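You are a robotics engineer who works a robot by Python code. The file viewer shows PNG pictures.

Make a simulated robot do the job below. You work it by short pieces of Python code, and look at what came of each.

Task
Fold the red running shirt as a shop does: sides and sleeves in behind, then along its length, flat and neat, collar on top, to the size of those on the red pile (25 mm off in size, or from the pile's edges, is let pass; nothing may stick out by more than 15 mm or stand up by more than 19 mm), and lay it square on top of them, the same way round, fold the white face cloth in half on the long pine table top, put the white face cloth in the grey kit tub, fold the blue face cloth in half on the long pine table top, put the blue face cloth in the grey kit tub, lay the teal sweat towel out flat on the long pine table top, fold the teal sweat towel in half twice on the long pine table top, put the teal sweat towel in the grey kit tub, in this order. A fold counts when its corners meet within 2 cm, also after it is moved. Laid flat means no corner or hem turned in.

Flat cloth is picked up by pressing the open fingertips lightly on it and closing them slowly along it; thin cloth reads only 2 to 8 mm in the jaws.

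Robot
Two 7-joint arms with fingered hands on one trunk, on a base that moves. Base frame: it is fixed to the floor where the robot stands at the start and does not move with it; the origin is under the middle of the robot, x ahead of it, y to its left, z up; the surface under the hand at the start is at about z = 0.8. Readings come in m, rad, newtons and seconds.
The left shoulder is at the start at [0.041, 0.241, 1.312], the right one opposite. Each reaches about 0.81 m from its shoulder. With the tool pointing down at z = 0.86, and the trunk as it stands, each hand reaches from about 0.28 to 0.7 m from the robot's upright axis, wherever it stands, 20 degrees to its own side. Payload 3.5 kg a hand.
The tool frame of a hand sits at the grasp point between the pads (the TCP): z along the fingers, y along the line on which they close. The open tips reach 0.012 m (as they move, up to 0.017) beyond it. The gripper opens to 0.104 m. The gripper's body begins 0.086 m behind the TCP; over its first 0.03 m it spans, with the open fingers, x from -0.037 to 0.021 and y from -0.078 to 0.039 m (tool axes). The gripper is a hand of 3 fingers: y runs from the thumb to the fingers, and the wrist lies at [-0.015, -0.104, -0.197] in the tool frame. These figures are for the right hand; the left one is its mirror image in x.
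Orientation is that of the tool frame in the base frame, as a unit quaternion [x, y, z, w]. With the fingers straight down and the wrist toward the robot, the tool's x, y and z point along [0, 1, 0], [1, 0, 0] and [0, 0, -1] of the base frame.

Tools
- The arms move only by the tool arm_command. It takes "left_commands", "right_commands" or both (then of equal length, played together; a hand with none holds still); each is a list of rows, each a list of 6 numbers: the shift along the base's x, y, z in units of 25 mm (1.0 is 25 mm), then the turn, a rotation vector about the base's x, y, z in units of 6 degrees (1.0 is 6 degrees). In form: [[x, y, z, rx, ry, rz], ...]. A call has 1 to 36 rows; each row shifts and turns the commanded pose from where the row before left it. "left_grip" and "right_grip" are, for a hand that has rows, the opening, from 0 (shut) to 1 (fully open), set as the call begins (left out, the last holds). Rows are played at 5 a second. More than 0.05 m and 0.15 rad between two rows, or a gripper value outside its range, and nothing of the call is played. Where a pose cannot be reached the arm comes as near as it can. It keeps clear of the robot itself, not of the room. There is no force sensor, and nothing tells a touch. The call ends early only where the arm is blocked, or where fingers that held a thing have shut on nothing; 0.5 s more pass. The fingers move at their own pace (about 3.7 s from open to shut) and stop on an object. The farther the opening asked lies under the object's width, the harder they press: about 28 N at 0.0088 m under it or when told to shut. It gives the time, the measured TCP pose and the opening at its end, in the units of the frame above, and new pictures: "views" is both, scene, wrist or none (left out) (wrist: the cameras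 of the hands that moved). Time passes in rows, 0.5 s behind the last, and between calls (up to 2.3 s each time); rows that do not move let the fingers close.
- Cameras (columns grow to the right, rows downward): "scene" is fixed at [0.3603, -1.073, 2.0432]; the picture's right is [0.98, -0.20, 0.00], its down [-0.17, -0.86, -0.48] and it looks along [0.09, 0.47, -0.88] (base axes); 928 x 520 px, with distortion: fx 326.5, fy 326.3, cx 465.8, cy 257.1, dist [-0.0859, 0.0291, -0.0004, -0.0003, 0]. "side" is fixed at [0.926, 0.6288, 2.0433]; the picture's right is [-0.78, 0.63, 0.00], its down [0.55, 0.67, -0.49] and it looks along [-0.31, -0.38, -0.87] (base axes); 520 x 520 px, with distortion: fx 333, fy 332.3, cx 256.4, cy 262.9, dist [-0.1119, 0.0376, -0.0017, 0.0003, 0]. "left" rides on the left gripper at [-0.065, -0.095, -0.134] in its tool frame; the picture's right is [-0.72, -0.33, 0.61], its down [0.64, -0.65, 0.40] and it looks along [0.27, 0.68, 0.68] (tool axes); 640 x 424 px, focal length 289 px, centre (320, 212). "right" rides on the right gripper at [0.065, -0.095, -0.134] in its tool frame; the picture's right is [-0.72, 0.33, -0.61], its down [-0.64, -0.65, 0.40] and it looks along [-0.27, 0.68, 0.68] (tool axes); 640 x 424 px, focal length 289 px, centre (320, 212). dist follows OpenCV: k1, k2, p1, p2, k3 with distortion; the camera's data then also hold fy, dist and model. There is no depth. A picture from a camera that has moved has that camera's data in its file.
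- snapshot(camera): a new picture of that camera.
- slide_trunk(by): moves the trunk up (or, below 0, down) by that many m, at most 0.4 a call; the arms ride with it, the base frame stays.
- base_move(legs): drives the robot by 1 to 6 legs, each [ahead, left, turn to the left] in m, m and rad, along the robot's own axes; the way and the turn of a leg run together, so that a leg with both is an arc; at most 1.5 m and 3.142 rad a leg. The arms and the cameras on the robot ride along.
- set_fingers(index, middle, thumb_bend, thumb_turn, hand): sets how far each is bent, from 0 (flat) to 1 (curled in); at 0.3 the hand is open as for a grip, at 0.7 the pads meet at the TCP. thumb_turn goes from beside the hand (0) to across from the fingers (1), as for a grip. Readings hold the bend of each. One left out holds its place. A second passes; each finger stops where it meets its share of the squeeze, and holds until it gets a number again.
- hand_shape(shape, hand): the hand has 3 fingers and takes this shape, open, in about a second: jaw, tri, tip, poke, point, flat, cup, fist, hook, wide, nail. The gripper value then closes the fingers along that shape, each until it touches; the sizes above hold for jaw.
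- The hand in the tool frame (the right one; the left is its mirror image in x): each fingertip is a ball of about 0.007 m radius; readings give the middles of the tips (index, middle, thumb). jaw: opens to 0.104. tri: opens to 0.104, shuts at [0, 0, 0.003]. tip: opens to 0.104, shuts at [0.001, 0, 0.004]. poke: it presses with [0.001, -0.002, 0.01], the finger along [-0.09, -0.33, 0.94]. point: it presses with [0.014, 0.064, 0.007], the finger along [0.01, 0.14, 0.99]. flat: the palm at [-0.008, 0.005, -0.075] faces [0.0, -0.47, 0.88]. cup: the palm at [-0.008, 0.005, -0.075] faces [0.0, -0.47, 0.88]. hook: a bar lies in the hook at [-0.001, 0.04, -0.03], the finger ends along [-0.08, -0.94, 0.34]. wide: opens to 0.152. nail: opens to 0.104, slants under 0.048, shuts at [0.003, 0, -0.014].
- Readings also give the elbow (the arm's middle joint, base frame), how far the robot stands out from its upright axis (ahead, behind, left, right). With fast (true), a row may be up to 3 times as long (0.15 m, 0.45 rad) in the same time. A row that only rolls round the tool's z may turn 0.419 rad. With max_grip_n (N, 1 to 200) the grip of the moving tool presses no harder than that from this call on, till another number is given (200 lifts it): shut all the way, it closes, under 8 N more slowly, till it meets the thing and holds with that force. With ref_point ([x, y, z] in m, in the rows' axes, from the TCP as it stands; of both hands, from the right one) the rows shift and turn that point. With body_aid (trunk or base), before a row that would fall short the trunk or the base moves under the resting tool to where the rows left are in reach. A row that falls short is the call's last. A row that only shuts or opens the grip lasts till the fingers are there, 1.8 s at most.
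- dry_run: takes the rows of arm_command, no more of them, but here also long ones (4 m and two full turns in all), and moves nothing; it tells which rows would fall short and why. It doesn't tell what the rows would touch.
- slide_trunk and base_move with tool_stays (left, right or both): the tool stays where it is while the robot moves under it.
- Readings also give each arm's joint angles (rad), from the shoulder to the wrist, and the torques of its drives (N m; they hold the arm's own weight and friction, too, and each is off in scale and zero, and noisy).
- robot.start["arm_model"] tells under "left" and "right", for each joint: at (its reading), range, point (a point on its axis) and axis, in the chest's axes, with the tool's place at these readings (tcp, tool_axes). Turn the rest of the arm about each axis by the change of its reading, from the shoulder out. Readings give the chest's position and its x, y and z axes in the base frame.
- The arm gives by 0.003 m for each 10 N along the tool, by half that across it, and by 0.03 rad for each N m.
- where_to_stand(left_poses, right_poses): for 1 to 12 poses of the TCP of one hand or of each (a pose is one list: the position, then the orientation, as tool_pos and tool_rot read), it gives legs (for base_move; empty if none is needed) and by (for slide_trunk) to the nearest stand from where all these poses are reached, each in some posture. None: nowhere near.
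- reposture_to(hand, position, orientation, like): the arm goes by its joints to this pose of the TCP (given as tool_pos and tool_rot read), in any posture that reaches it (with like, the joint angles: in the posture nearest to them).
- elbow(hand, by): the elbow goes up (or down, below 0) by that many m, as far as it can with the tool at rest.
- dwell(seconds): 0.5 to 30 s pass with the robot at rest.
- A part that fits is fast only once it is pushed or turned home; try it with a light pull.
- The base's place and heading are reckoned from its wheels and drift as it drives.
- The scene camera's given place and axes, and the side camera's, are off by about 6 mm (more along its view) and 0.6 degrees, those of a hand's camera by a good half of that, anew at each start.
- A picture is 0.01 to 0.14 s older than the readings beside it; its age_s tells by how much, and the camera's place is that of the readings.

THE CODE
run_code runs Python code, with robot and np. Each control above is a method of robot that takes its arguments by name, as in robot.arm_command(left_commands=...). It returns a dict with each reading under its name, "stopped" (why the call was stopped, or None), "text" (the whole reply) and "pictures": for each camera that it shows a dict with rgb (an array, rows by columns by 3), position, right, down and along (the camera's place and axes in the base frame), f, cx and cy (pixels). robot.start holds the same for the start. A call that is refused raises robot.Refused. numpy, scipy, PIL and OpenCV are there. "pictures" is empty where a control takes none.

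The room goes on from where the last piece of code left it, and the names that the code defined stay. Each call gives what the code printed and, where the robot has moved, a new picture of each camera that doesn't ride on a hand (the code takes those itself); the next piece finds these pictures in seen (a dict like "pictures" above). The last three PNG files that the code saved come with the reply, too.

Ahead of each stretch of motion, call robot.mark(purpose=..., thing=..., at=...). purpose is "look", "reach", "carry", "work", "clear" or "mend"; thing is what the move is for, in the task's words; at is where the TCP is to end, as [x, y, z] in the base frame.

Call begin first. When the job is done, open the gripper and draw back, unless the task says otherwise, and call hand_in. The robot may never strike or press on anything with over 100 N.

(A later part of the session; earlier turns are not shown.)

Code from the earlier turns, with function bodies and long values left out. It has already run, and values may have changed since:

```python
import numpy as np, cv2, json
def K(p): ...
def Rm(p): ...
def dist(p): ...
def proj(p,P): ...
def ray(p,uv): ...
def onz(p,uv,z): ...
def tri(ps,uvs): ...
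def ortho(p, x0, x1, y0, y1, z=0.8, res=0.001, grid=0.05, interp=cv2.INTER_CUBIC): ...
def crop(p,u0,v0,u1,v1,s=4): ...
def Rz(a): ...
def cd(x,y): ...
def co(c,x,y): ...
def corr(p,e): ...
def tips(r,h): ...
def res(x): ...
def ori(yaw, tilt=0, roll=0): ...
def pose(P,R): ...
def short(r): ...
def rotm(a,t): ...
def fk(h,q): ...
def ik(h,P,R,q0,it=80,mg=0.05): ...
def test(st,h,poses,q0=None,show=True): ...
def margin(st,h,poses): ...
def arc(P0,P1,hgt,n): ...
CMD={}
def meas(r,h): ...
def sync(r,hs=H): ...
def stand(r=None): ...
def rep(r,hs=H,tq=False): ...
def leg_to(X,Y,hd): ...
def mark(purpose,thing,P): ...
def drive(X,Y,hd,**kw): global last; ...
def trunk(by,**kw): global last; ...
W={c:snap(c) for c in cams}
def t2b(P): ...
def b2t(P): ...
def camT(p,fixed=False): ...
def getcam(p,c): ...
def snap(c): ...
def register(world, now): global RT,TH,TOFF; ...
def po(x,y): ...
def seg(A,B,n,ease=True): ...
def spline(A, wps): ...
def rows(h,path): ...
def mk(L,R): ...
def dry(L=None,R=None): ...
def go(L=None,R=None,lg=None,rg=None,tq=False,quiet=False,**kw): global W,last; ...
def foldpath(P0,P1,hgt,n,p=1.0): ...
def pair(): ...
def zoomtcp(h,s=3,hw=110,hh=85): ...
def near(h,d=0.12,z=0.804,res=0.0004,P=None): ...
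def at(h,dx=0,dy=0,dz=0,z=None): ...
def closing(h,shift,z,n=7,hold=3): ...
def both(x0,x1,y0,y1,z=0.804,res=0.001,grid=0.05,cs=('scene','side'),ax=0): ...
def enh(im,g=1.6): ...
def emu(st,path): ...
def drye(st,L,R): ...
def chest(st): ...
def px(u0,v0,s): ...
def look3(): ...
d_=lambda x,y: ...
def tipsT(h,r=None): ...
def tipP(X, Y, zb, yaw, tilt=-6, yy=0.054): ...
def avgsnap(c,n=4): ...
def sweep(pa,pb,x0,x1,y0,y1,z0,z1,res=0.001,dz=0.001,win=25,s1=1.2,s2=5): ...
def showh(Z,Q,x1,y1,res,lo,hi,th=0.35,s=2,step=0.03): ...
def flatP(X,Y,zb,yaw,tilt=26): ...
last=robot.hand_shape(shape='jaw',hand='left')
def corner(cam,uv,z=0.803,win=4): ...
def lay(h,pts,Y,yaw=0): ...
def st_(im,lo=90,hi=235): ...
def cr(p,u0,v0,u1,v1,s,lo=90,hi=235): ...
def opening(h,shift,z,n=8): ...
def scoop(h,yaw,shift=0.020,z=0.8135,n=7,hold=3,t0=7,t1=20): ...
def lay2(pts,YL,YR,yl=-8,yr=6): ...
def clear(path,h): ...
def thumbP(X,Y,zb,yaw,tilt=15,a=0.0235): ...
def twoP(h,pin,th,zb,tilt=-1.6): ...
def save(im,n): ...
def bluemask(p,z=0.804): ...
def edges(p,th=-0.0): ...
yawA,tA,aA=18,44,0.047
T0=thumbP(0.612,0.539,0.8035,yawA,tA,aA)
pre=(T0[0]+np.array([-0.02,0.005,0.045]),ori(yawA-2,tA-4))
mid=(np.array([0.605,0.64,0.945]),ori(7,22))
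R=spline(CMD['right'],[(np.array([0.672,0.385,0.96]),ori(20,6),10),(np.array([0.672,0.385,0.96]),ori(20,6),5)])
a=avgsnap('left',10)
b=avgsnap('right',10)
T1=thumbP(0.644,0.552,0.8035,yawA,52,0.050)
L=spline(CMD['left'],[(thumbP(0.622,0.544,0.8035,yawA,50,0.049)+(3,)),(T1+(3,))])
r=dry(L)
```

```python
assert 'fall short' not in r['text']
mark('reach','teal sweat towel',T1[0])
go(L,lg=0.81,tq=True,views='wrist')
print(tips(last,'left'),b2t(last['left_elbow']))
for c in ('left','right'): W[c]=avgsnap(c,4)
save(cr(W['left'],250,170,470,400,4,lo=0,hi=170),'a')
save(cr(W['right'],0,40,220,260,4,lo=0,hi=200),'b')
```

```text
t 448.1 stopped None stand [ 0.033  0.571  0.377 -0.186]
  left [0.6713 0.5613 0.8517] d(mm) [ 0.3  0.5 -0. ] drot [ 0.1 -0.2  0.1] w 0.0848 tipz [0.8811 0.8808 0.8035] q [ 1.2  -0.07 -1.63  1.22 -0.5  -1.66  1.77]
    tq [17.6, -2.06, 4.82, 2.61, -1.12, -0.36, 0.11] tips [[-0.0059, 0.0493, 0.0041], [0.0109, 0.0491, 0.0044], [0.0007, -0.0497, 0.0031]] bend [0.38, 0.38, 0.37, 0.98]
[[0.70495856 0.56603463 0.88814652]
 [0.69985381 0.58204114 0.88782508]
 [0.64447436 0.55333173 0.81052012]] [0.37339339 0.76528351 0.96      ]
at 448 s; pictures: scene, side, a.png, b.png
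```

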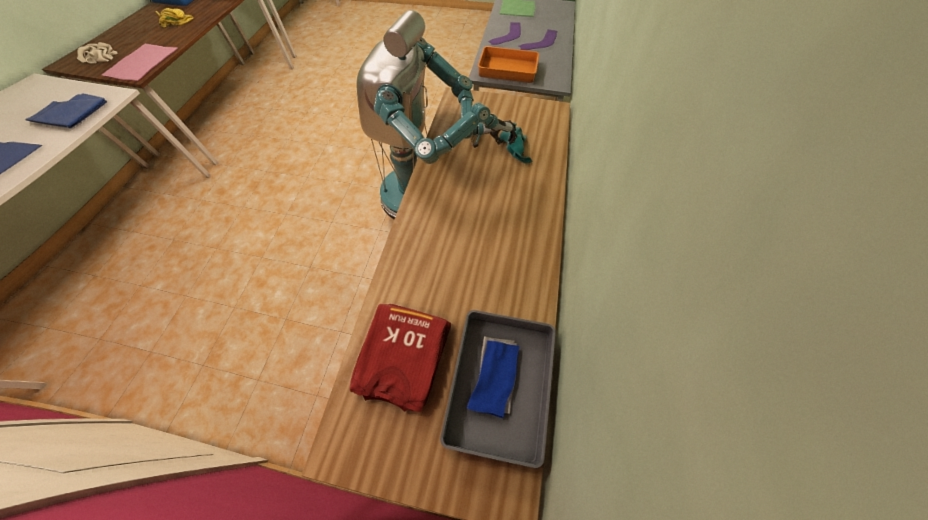

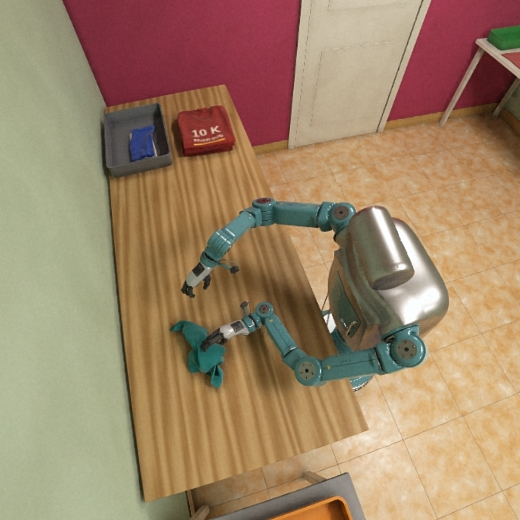

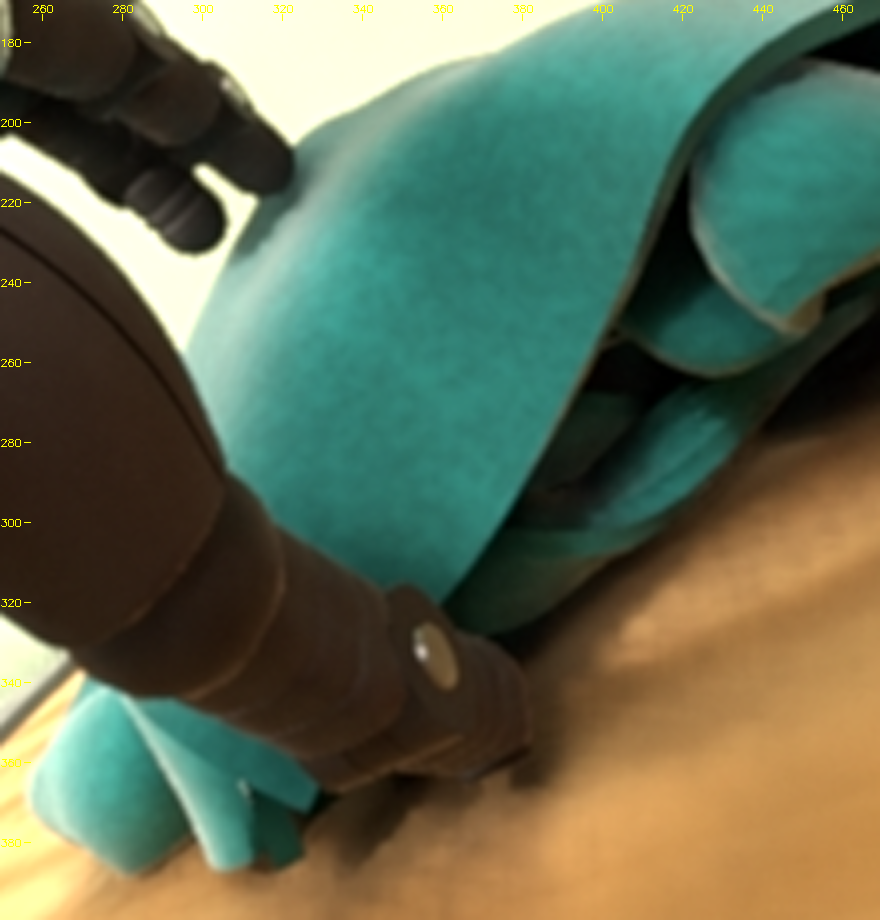

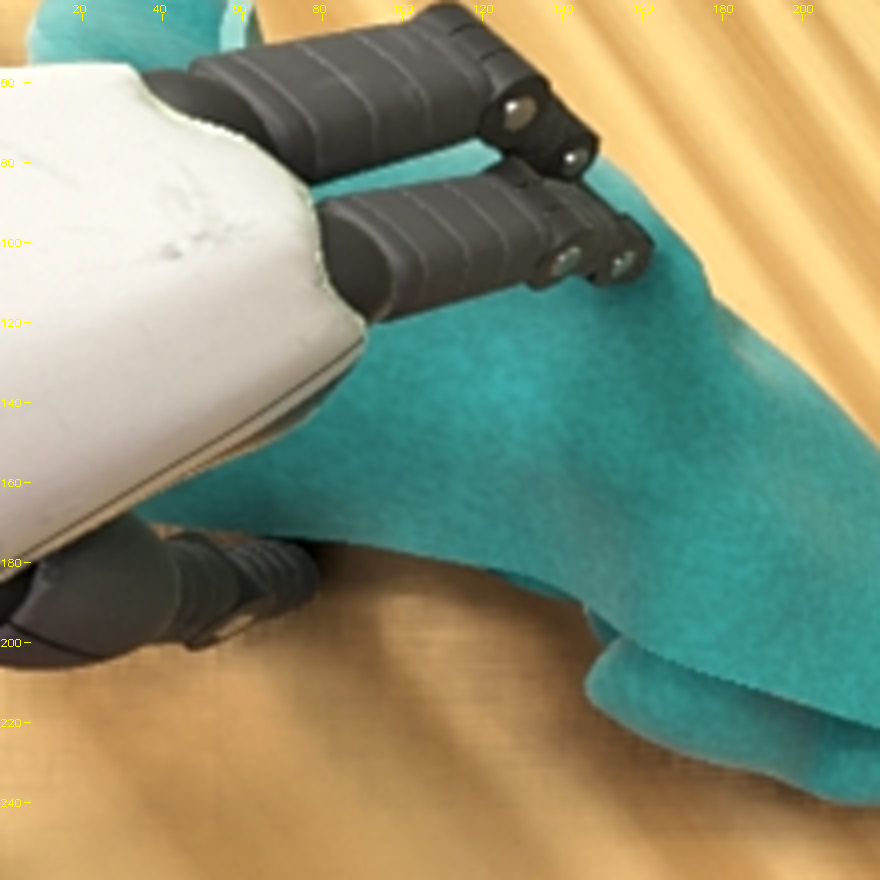

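```python
a=W['left'];b=W['right']
def curvetri(pa,ca,pb,cb):
    ca=np.array(ca,float);cb=np.array(cb,float)
    t=np.r_[0,np.cumsum(np.linalg.norm(np.diff(cb,axis=0),axis=1))];tt=np.arange(0,t[-1],0.25)
    cbs=np.c_[np.interp(tt,t,cb[:,0]),np.interp(tt,t,cb[:,1])];db=ray(pb,cbs);out=[]
    for uv in ca:
        da=ray(pa,uv)[0];n=np.cross(da,pb['position']-pa['position']);n/=np.linalg.norm(n)
        e=np.abs(db@n);i=e.argmin();X,res=tri([pa,pb],[uv,cbs[i]]);out.append(np.r_[X,res[0]])
    return np.array(out)
np.set_printoptions(suppress=True,precision=4,linewidth=160)
print(curvetri(a,[(360,321),(372,305),(383,287),(394,267),(404,246),(412,223),(420,202)],b,[(35,167),(50,172),(78,175),(100,178),(122,182),(145,191),(160,201),(190,212),(220,221)]))
for z in (0.805,0.81,0.815): print(z,onz(a,[(326,372),(324,384),(305,386)],z))
sd=avgsnap('side',8)
save(st_(ortho(sd,0.58,0.74,0.48,0.68,0.815,0.0002,grid=0.01),0,170),'a')
```

```text
[[0.6531 0.5547 0.8203 0.    ]
 [0.6621 0.5486 0.8218 0.    ]
 [0.6704 0.5411 0.8248 0.    ]
 [0.6779 0.5318 0.8292 0.    ]
 [0.6821 0.5207 0.8349 0.    ]
 [0.6833 0.5089 0.8423 0.    ]
 [0.6837 0.4981 0.8485 0.    ]]
0.805 [[0.65   0.5981 0.805 ]
 [0.6382 0.5906 0.805 ]
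 [0.6447 0.6153 0.805 ]]
0.81 [[0.6391 0.5843 0.81  ]
 [0.6284 0.5775 0.81  ]
 [0.6343 0.5999 0.81  ]]
0.815 [[0.6283 0.5705 0.815 ]
 [0.6186 0.5643 0.815 ]
 [0.6239 0.5844 0.815 ]]
at 448 s; pictures: a.png
```

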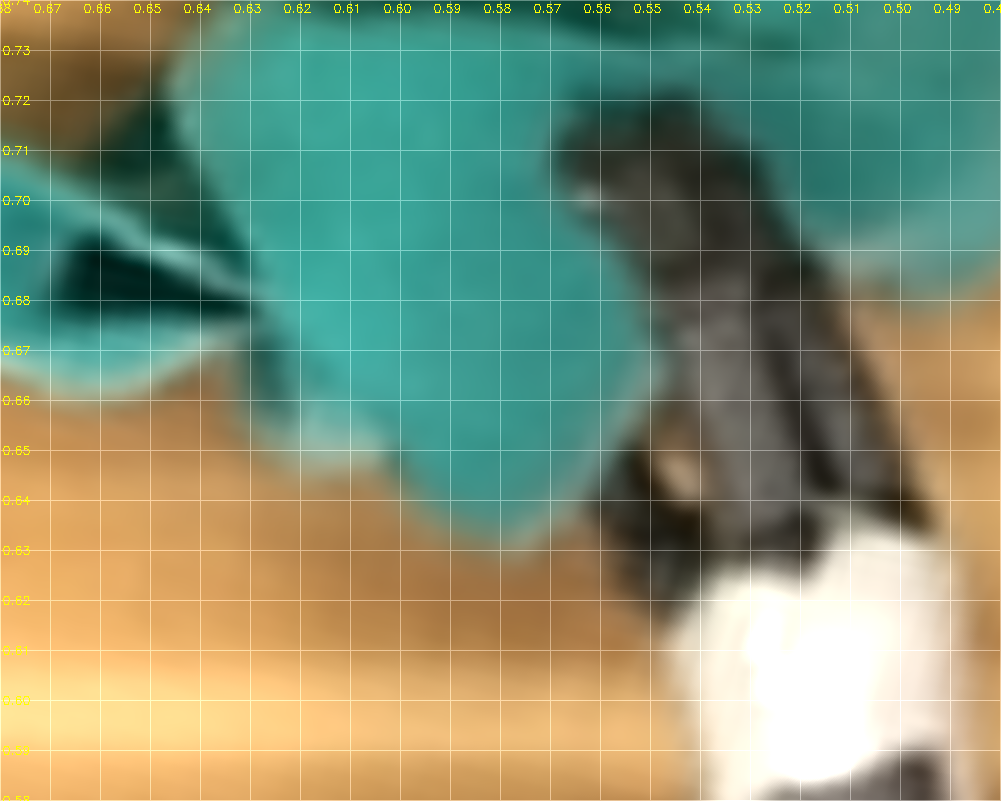

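```python
L=spline(CMD['left'],[(thumbP(0.654,0.563,0.8030,20,55,0.044)+(2,)),(thumbP(0.656,0.568,0.816,20,55,0.038)+(2,)),(thumbP(0.652,0.570,0.834,18,54,0.034)+(3,))])
r=dry(L)
assert 'fall short' not in r['text']
mark('reach','teal sweat towel',L[-1][0])
go(L,lg=0.5,tq=True,views='wrist')
print(tips(last,'left'),b2t(last['left_elbow']))
for c in ('left','right','side'): W[c]=avgsnap(c,4)
save(cr(W['left'],250,170,470,400,4,lo=0,hi=170),'a')
save(cr(W['right'],0,40,220,260,4,lo=0,hi=200),'b')
save(st_(ortho(W['side'],0.58,0.74,0.48,0.68,0.84,0.0002,grid=0.01),0,170),'c')
```

```text
every row is in reach
left fingertips at the last pose, as now bent (base frame): [[0.875, 0.299, 0.908], [0.877, 0.316, 0.908], [0.817, 0.31, 0.828]]
t 450.1 stopped stopped in row 7 (left hand): the held thing left the tool; the commanded pose is now the measured one stand [ 0.033  0.571  0.377 -0.186]
  left [0.6689 0.5763 0.8703] d(mm) [0.2 0.9 0. ] drot [-0.  -0.4  0.1] w 0.0413 tipz [0.8852 0.8856 0.8374] q [ 1.18 -0.   -1.57  1.32 -0.59 -1.68  1.71]
    tq [17.32, -2.63, 5.17, 2.35, -1.17, -0.21, 0.19] tips [[-0.0064, 0.0297, 0.0039], [0.011, 0.0298, 0.0032], [-0.0002, -0.0304, 0.0021]] bend [0.52, 0.52, 0.55, 1.0]
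time: 450.1
left_tool_pos: [0.8441, 0.3086, 0.8703]
left_tool_rot: [0.655, 0.602, 0.308, 0.337]
left_grip_width: 0.0413
left_shape: jaw
left_bend: [0.52, 0.52, 0.55, 1.0]
left_fingertips: [[-0.0064, 0.0297, 0.0039], [0.011, 0.0298, 0.0032], [-0.0002, -0.0304, 0.0021]]
left_joint angles: [1.178, -0.003, -1.573, 1.321, -0.586, -1.677, 1.71]
left_joint torques: [17.32, -2.63, 5.17, 2.35, -1.17, -0.21, 0.19]
left_elbow: [0.653, 0.616, 0.955]
right_tool_pos: [0.7729, 0.1318, 0.9601]
right_tool_rot: [
Traceback (most recent call last):
  File "code179", line 5, in <module>
    go(L,lg=0.5,tq=True,views='wrist')
    ~~^^^^^^^^^^^^^^^^^^^^^^^^^^^^^^^^
  File "code11", line 56, in go
    if last['stopped']: print(last['text'][:500]);sync(last);raise RuntimeError('stopped')
                                                             ^^^^^^^^^^^^^^^^^^^^^^^^^^^^^
RuntimeError: stopped
at 450 s; pictures: scene, side
```

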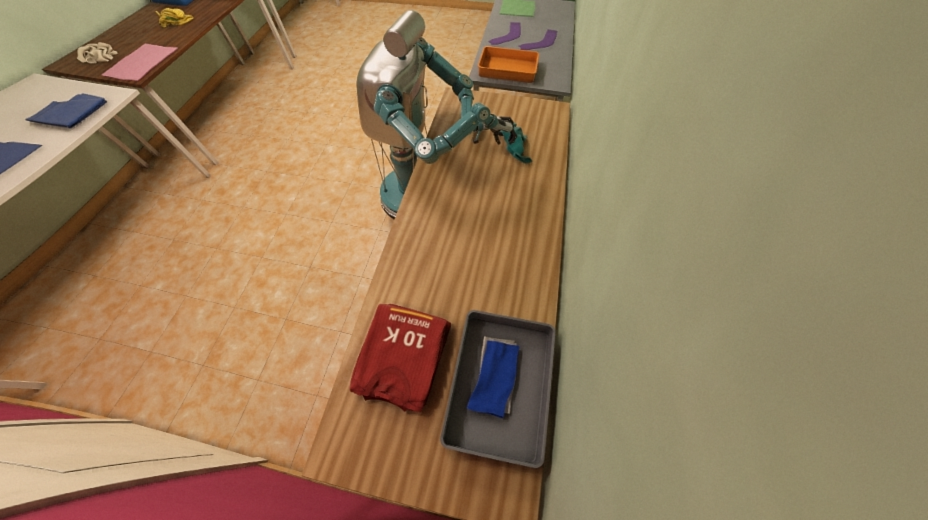

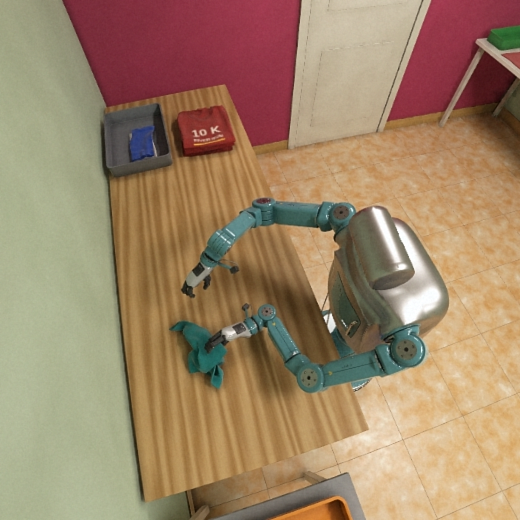

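```python
print(tips(last,'left'))
for c in ('left','right','side'): W[c]=avgsnap(c,4)
save(cr(W['left'],250,170,470,400,4,lo=0,hi=170),'a')
save(cr(W['right'],0,40,220,260,4,lo=0,hi=200),'b')
save(st_(ortho(W['side'],0.58,0.74,0.48,0.68,0.84,0.0002,grid=0.01),0,170),'c')
```

```text
[[0.6903 0.5767 0.8922]
 [0.6844 0.5931 0.8926]
 [0.6537 0.5711 0.8444]]
at 450 s; pictures: a.png, b.png, c.png
```

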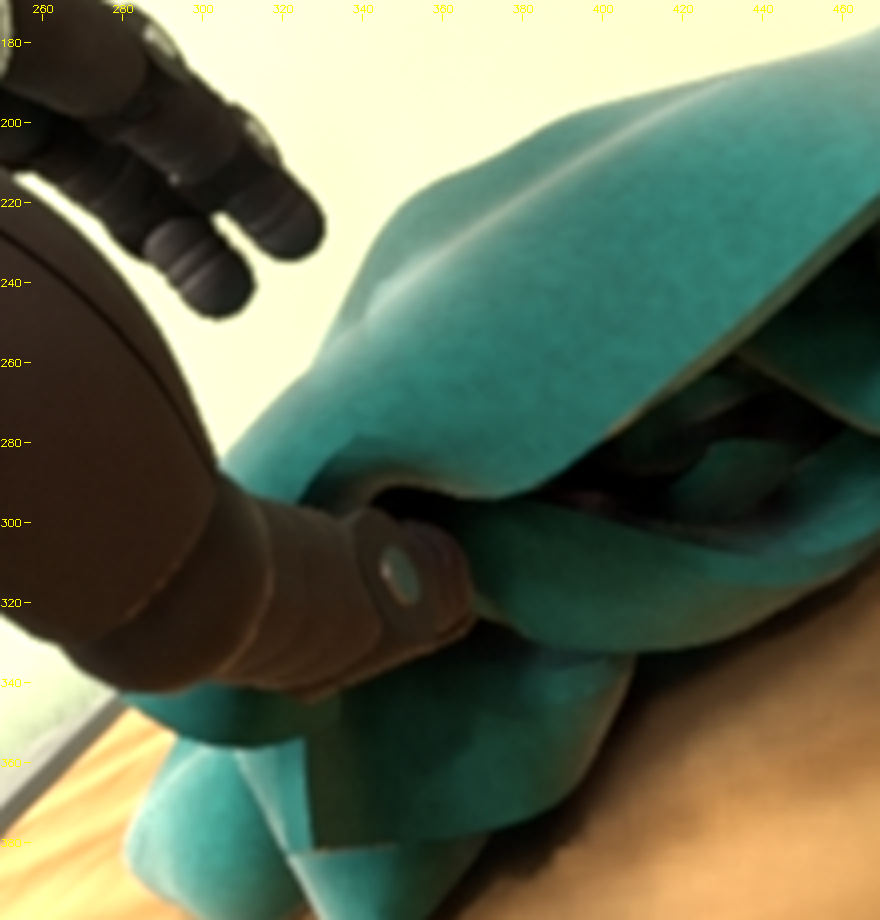

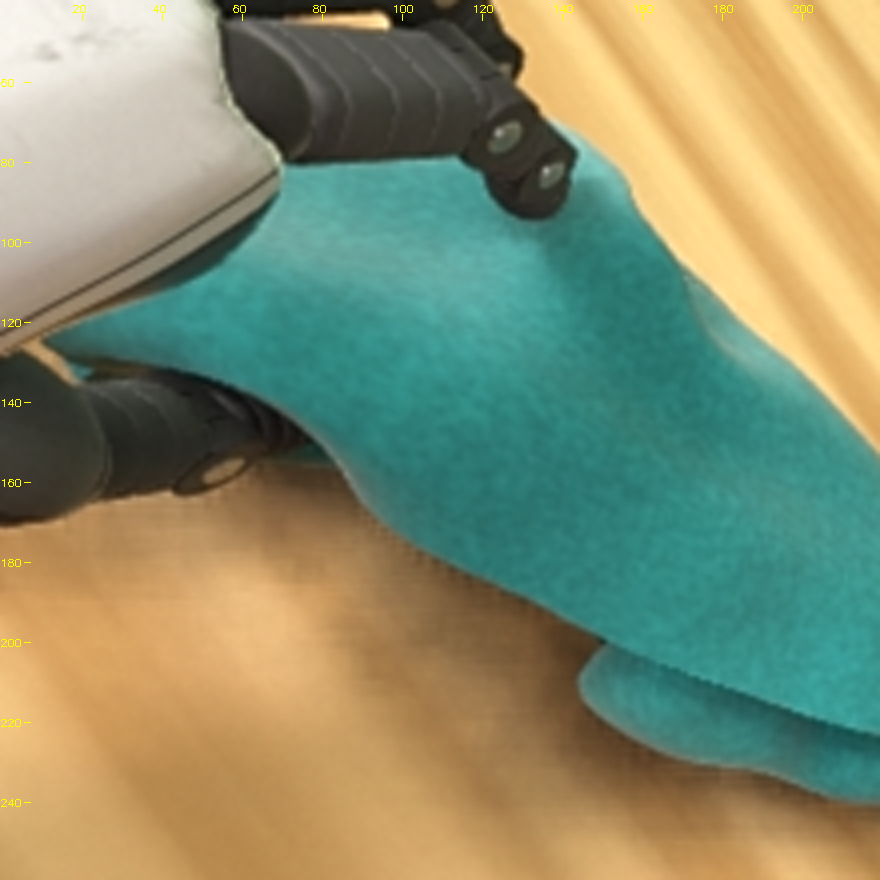

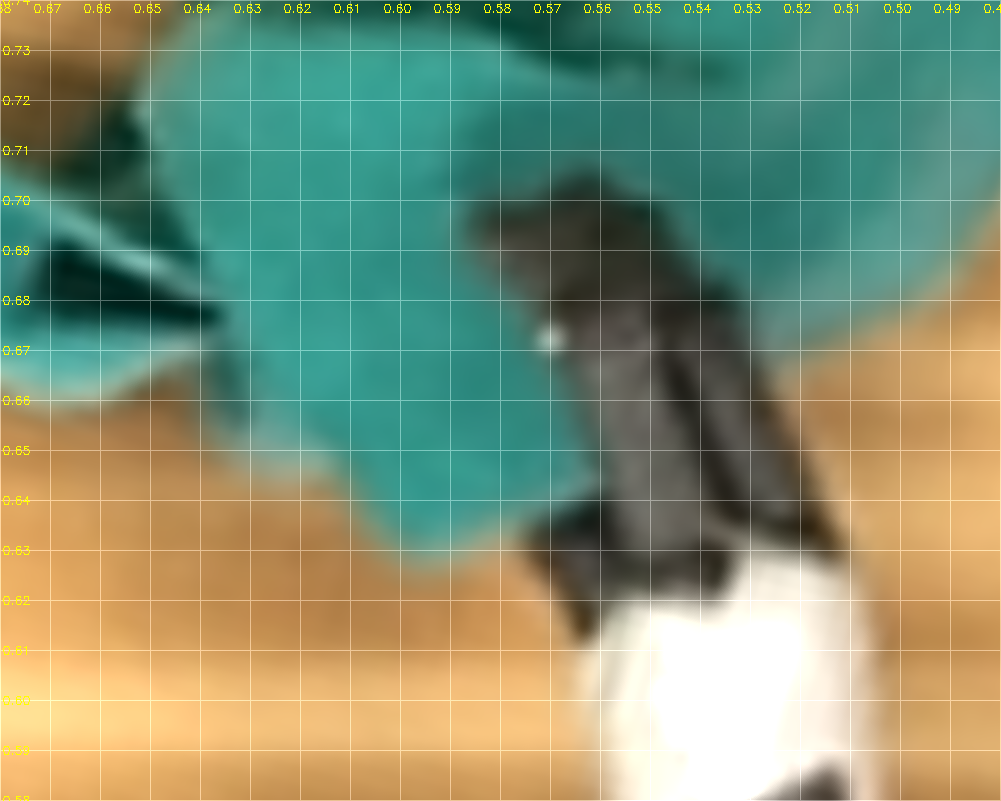

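```python
L=[thumbP(0.6537+0.003*min(1,i/3),0.5711+0.007*min(1,i/3),0.8374+0.006*i/7,18,54,max(0.009,0.0304-0.0032*i)) for i in range(1,8)]
L+= [L[-1]]*3
mark('reach','teal sweat towel',L[-1][0])
try: go(L,lg=0,tq=True,views='wrist')
except RuntimeError as e: print(e)
print(tips(last,'left'))
for c in ('left','right','side'): W[c]=avgsnap(c,4)
save(cr(W['left'],250,170,470,400,4,lo=0,hi=170),'a')
save(cr(W['right'],0,40,220,260,4,lo=0,hi=200),'b')
save(st_(ortho(W['side'],0.58,0.74,0.48,0.68,0.85,0.0002,grid=0.01),0,170),'c')
```

```text
t 452.8 stopped None stand [ 0.033  0.571  0.377 -0.186]
  left [0.6597 0.5795 0.8595] d(mm) [0.3 0.5 0.1] drot [-0.2  0.1  0.2] w 0.0 tipz [0.8512 0.8526 0.8413] q [ 1.15  0.01 -1.58  1.34 -0.6  -1.69  1.72]
    tq [17.08, -2.27, 5.15, 2.76, -1.12, -0.21, 0.18] tips [[-0.0074, 0.0014, 0.0042], [0.0099, 0.0039, 0.0051], [-0.0003, -0.0112, 0.0037]] bend [0.7, 0.71, 0.7, 1.0]
[[0.666  0.5738 0.8582]
 [0.6627 0.5909 0.8596]
 [0.6563 0.5781 0.8483]]
at 453 s; pictures: scene, side, a.png, b.png, c.png
```

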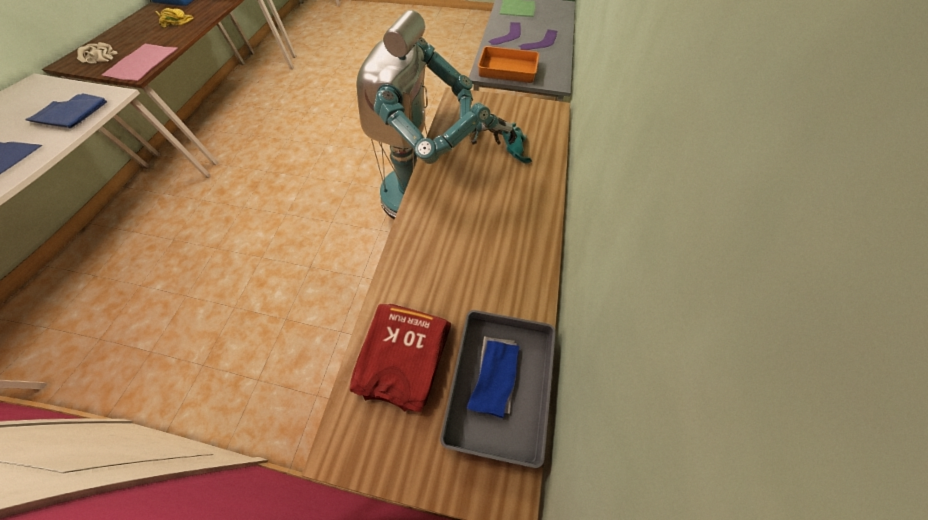

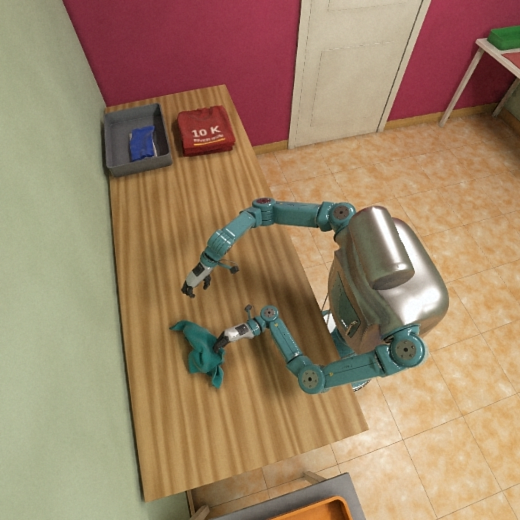

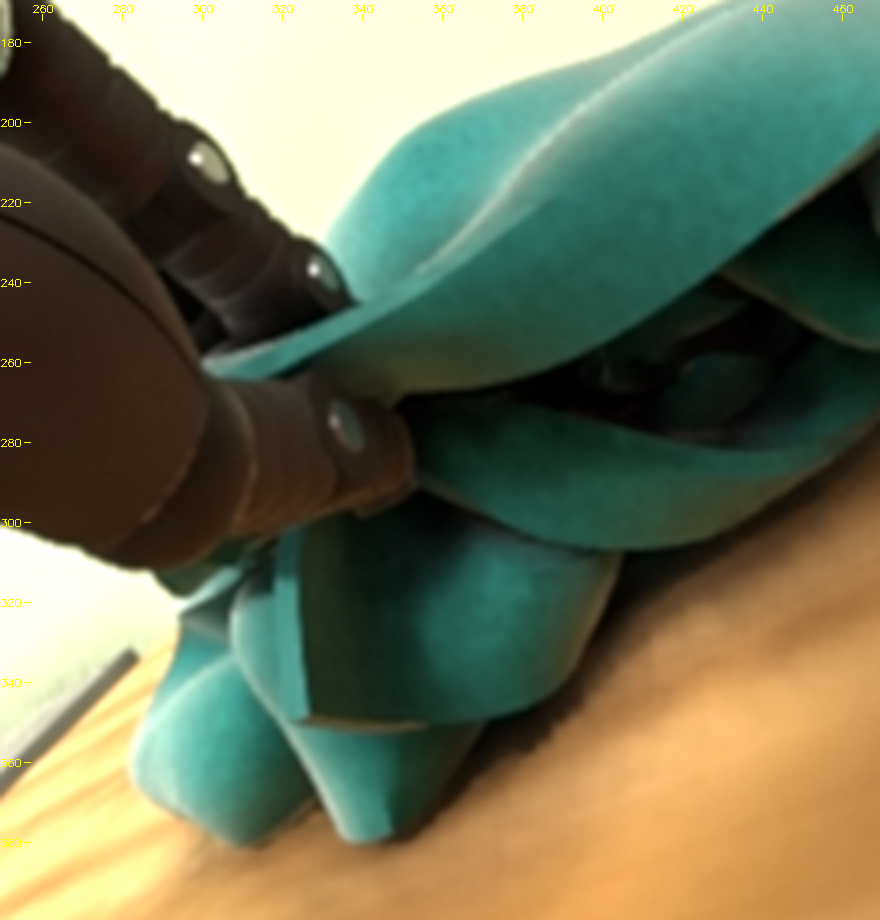

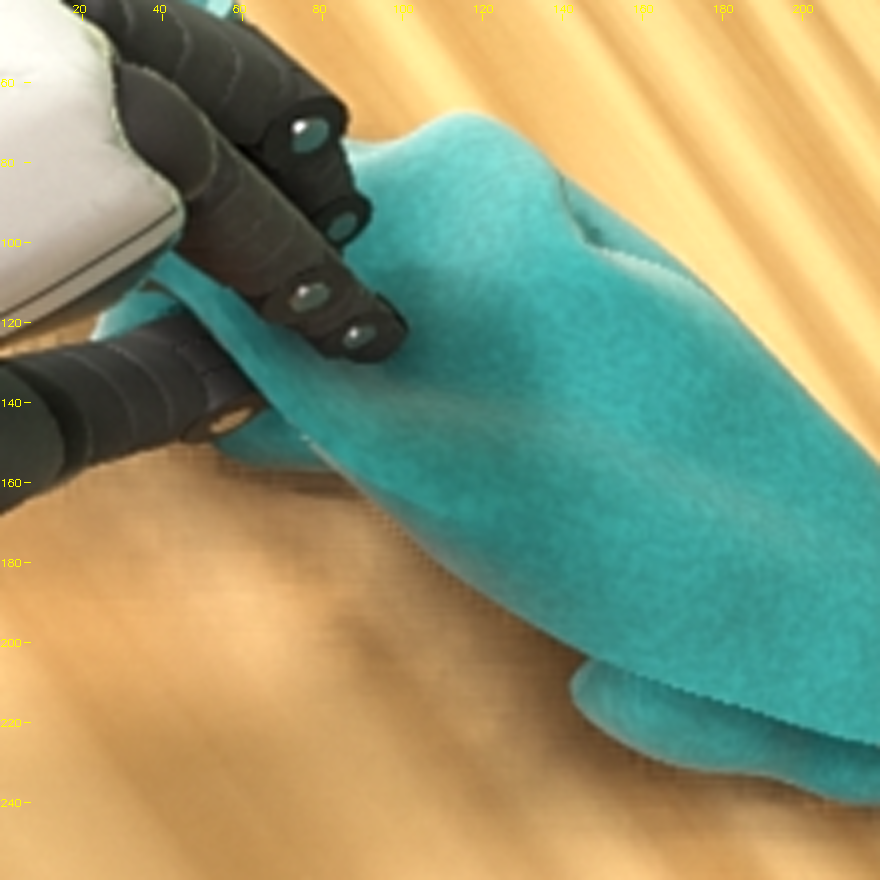

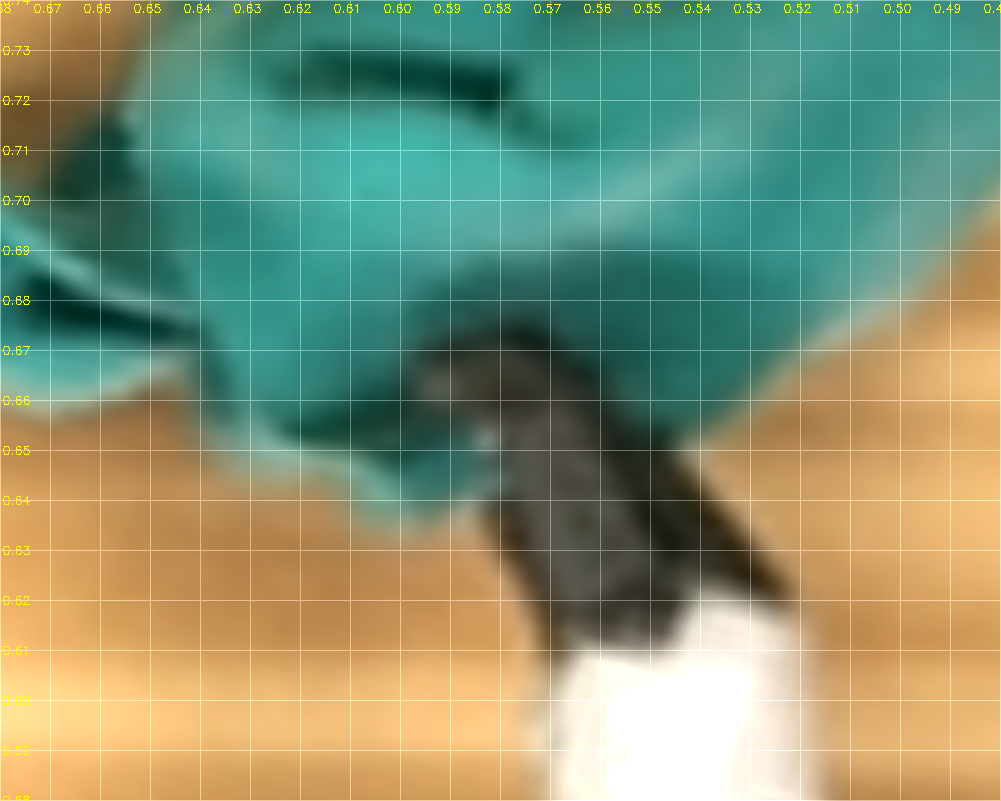

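```python
L=spline(CMD['left'],[(np.array([0.645,0.59,0.90]),ori(16,50),3),(np.array([0.585,0.66,0.99]),ori(5,42),6),(np.array([0.54,0.72,1.03]),ori(-5,38),6)])
r=dry(L)
assert 'fall short' not in r['text']
mark('work','teal sweat towel',L[-1][0])
try: go(L,tq=True,views='wrist')
except RuntimeError as e: print(e)
for c in ('left','right','side','scene'): W[c]=avgsnap(c,4)
save(np.concatenate([W['left']['rgb'],W['right']['rgb']],1),'a')
save(st_(ortho(W['side'],0.45,0.88,0.38,0.85,0.82,0.0005,grid=0.05),0,200),'b')
save(cr(W['scene'],460,70,560,180,8,lo=0,hi=200),'c')
```

```text
left hand would fall short: row 14, 15 (row 14: joint 4 at its end (1 is at the shoulder); short by 0.011 m and 0.035 rad; the last pose is in reach with the trunk moved by 0.05 m; with body_aid the robot looks for a place from which the rows are in reach)
left fingertips at the last pose, as now bent (base frame): [[0.782, 0.484, 1.029], [0.792, 0.497, 1.029], [0.775, 0.494, 1.02]]
Traceback (most recent call last):
  File "code182", line 3, in <module>
    assert 'fall short' not in r['text']
           ^^^^^^^^^^^^^^^^^^^^^^^^^^^^^
AssertionError
at 453 s; pictures: scene, side
```

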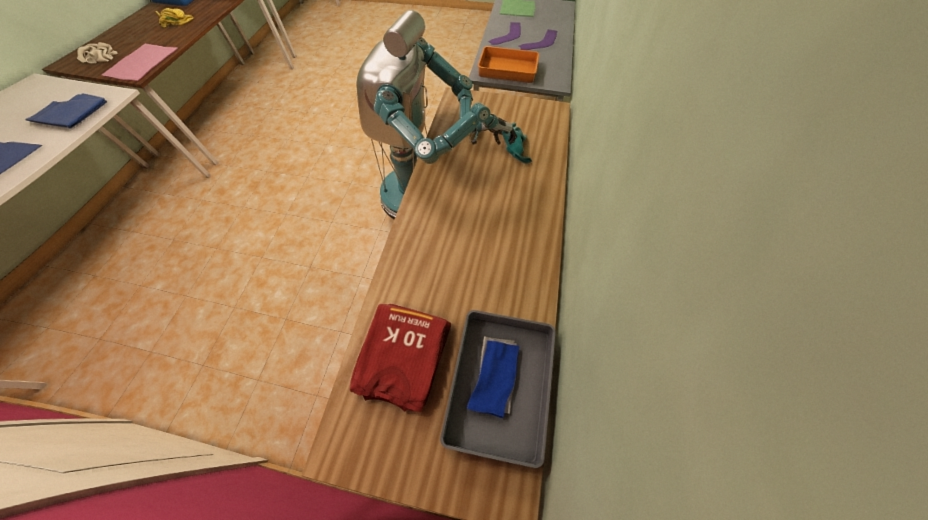

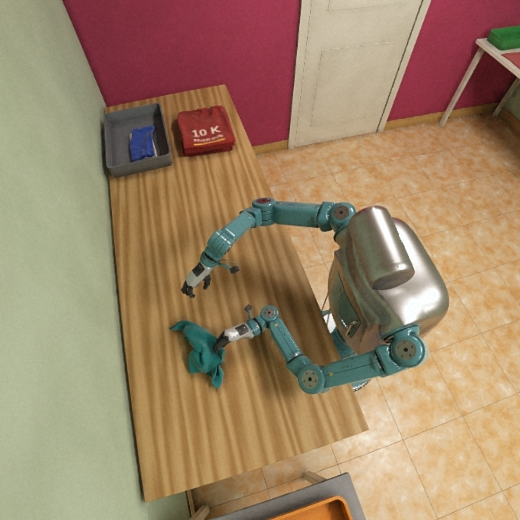

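```python
L=spline(CMD['left'],[(np.array([0.648,0.59,0.90]),ori(16,50),3),(np.array([0.605,0.66,0.99]),ori(5,40),6),(np.array([0.572,0.725,1.035]),ori(-5,32),6)])
print(margin(stand(),'left',L))
r=dry(L)
assert 'fall short' not in r['text']
mark('work','teal sweat towel',L[-1][0])
try: go(L,tq=True,views='wrist')
except RuntimeError as e: print(e)
for c in ('left','right','side','scene'): W[c]=avgsnap(c,4)
save(np.concatenate([W['left']['rgb'],W['right']['rgb']],1),'a')
save(st_(ortho(W['side'],0.45,0.88,0.38,0.85,0.82,0.0005,grid=0.05),0,200),'b')
save(cr(W['scene'],460,70,560,180,8,lo=0,hi=200),'c')
```

```text
0.021235472565172497
every row is in reach
left fingertips at the last pose, as now bent (base frame): [[0.813, 0.476, 1.033], [0.823, 0.489, 1.033], [0.806, 0.487, 1.026]]
t 456.3 stopped None stand [ 0.033  0.571  0.377 -0.186]
  left [0.5712 0.7253 1.0355] d(mm) [-0.8  0.3  0.5] drot [-0.1 -0.1  0. ] w 0.0 tipz [1.0265 1.0258 1.0187] q [ 1.37  0.81 -1.03  2.4   0.38 -1.57  1.18]
    tq [14.12, 0.76, 6.22, 0.95, -1.07, 0.43, 0.17] tips [[-0.0063, 0.0018, 0.0035], [0.0106, 0.003, 0.0051], [-0.0015, -0.0123, 0.0039]] bend [0.7, 0.71, 0.69, 1.0]
at 458 s; pictures: scene, side, a.png, b.png, c.png
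```

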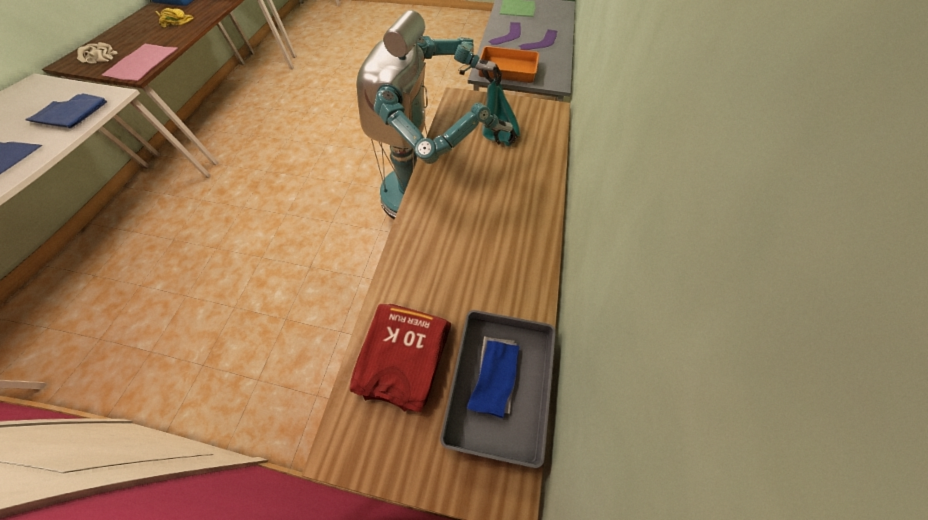

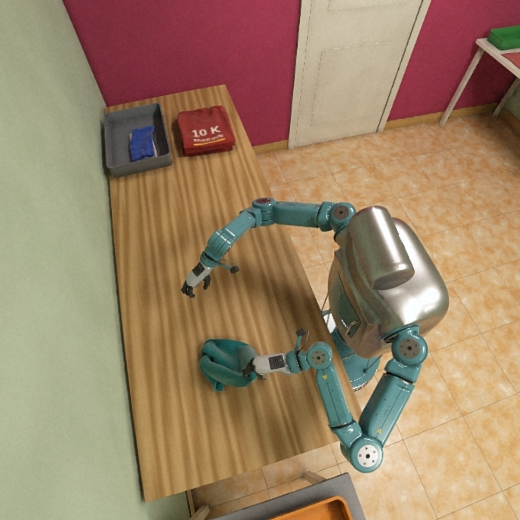

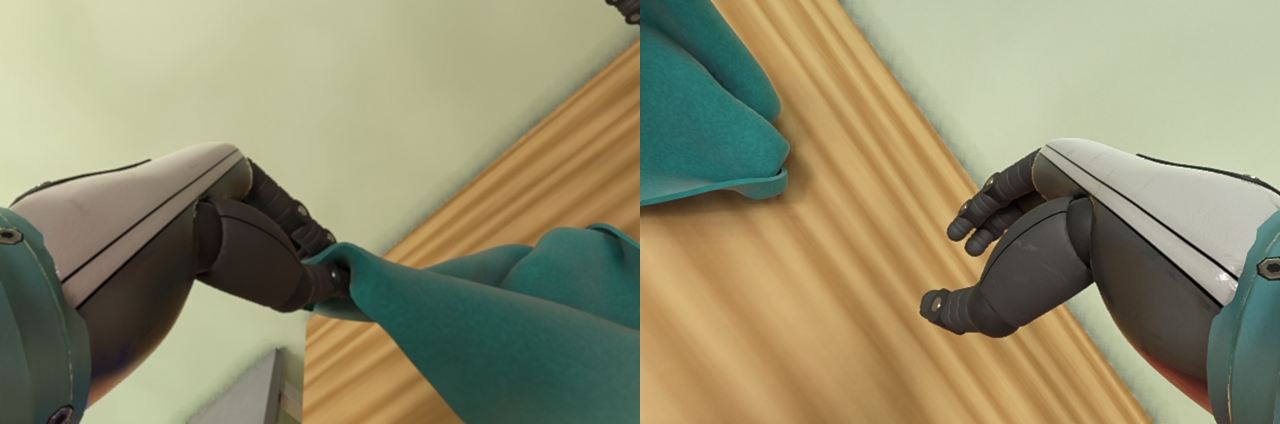

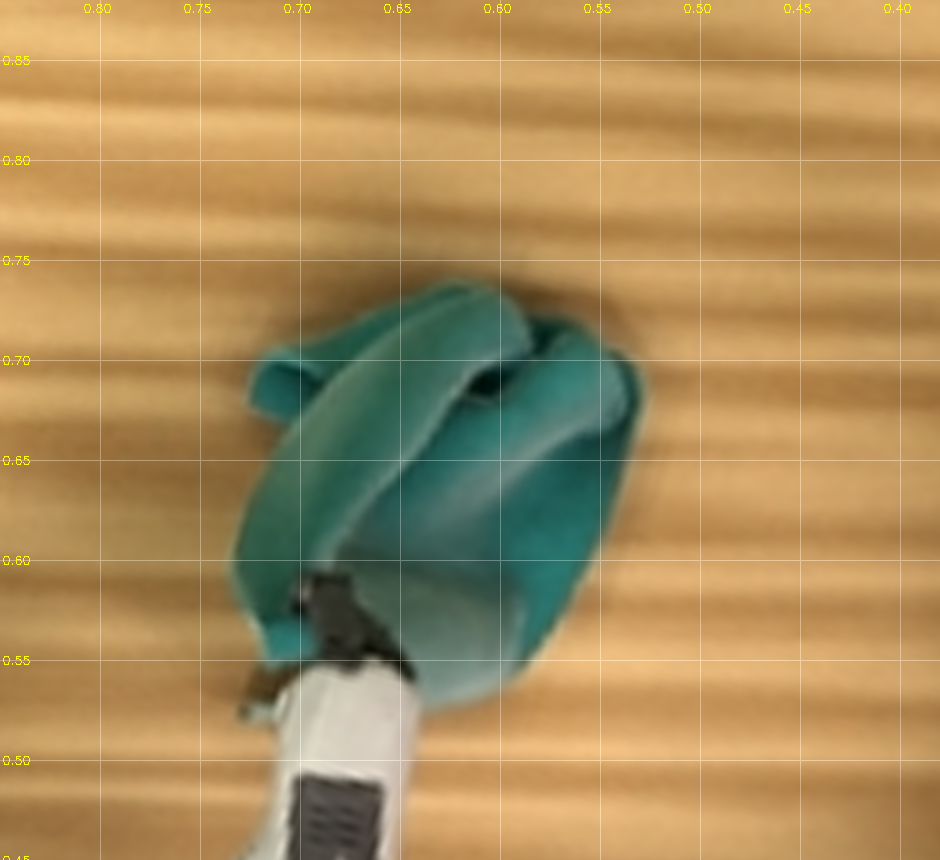

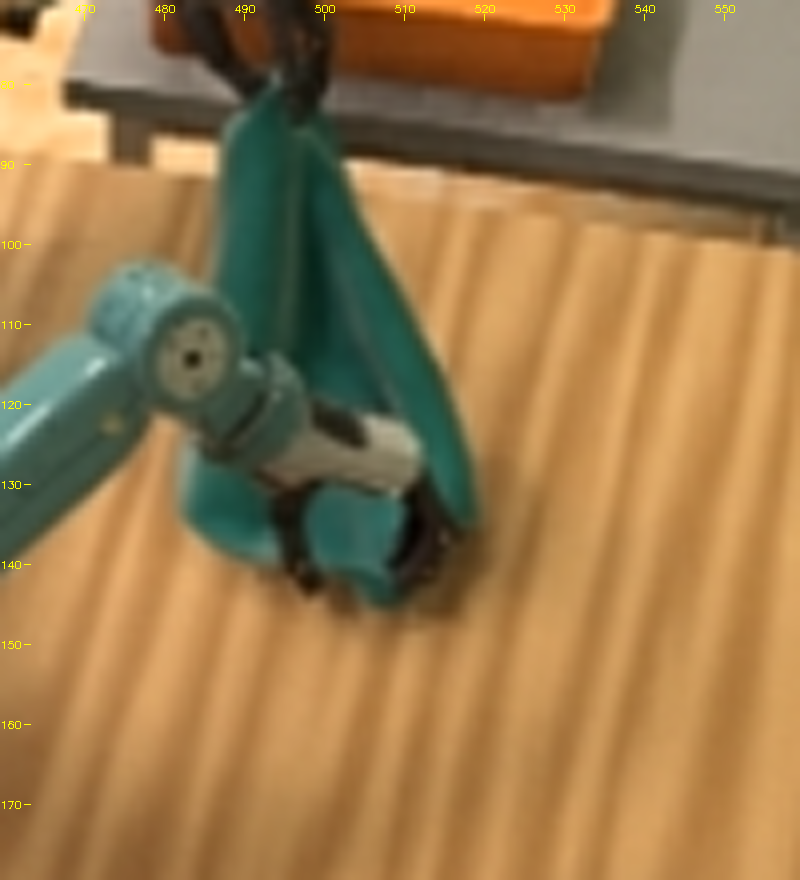

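```python
def camof(h,pose):
    P,R_=pose;s=-1 if h=='left' else 1
    c=dict(W[h]);c['position']=np.array(P)+R_@np.array([0.065*s,-0.095,-0.134])
    c['right']=R_@np.array([-0.72,0.33*s,-0.61*s]);c['down']=R_@np.array([-0.64*s,-0.65,0.40]);c['along']=R_@np.array([-0.27*s,0.68,0.68]);return c
print(W['right'].keys())
pts=[(0.6,0.72,1.2),(0.6,0.72,1.0),(0.6,0.72,0.81),(0.52,0.72,0.81),(0.68,0.55,0.81),(0.55,0.55,0.81)]
for pose in [(np.array([0.54,0.42,0.98]),ori(45,20)),(np.array([0.54,0.42,0.96]),ori(60,20)),(np.array([0.58,0.42,0.96]),ori(70,30))]:
    print(margin(stand(),'right',[pose]),proj(camof('right',pose),pts).round().tolist())
```

```text
dict_keys(['position', 'right', 'down', 'along', 'f', 'cx', 'cy', 'age_s', 'rgb'])
0.06647038999394334 [[377.0, -152.0], [247.0, 36.0], [171.0, 147.0], [105.0, 128.0], [253.0, 247.0], [158.0, 244.0]]
0.10630223222124319 [[435.0, -85.0], [307.0, 68.0], [227.0, 164.0], [177.0, 139.0], [286.0, 263.0], [199.0, 240.0]]
0.15525068832200062 [[398.0, -18.0], [291.0, 105.0], [210.0, 197.0], [160.0, 168.0], [261.0, 297.0], [161.0, 258.0]]
at 458 s; pictures: none, as the robot has not moved
```

```python
L=spline(CMD['left'],[(np.array([0.60,0.725,1.15]),ori(-8,45),6),(np.array([0.625,0.725,1.26]),ori(-10,60),7)])
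R=spline(CMD['right'],[(np.array([0.56,0.41,0.97]),ori(55,20),13)])
r=dry(L,R)
assert 'fall short' not in r['text']
mark('work','teal sweat towel',L[-1][0])
try: go(L,R,tq=True,views='wrist')
except RuntimeError as e: print(e)
for c in ('left','right','side','scene'): W[c]=avgsnap(c,4)
save(cv2.resize(W['right']['rgb'],None,fx=2,fy=2,interpolation=cv2.INTER_CUBIC),'a')
save(st_(ortho(W['side'],0.45,0.88,0.38,0.85,0.82,0.0005,grid=0.05),0,200),'b')
save(cr(W['scene'],460,20,560,160,7,lo=0,hi=200),'c')
```

```text
every row is in reach
left fingertips at the last pose, as now bent (base frame): [[0.862, 0.455, 1.26], [0.872, 0.468, 1.261], [0.859, 0.463, 1.248]]
right fingertips at the last pose, as now bent (base frame): [[0.698, 0.217, 0.975], [0.707, 0.202, 0.975], [0.658, 0.185, 0.958]]
t 461.4 stopped None stand [ 0.033  0.571  0.377 -0.186]
  left [0.6243 0.7252 1.2605] d(mm) [-0.7  0.2  0.5] drot [-0.1 -0.1 -0.2] w 0.0 tipz [1.2533 1.2536 1.2427] q [ 1.64  0.75 -0.84  2.17  0.35 -1.27  1.01]
    tq [16.28, -0.2, 6.3, 0.0, -1.11, 0.49, 0.21] tips [[-0.0063, 0.0018, 0.0035], [0.0106, 0.003, 0.0051], [-0.0015, -0.0102, 0.004]] bend [0.7, 0.71, 0.69, 1.0]
  right [0.5604 0.4098 0.9705] d(mm) [ 0.4 -0.2  0.5] drot [-0.1  0.2 -0.2] w 0.0367 tipz [0.9683 0.9689 0.9514] q [ 1.07  0.98 -0.69  2.02  1.46 -0.97 -0.14]
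    tq [9.22, 3.95, 5.1, 1.72, 0.13, 0.77, 0.09] tips [[0.0058, 0.0259, 0.0043], [-0.0107, 0.0259, 0.0036], [0.0004, -0.0272, 0.0031]] bend [0.56, 0.56, 0.56, 1.0]
at 465 s; pictures: scene, side, a.png, b.png, c.png
```

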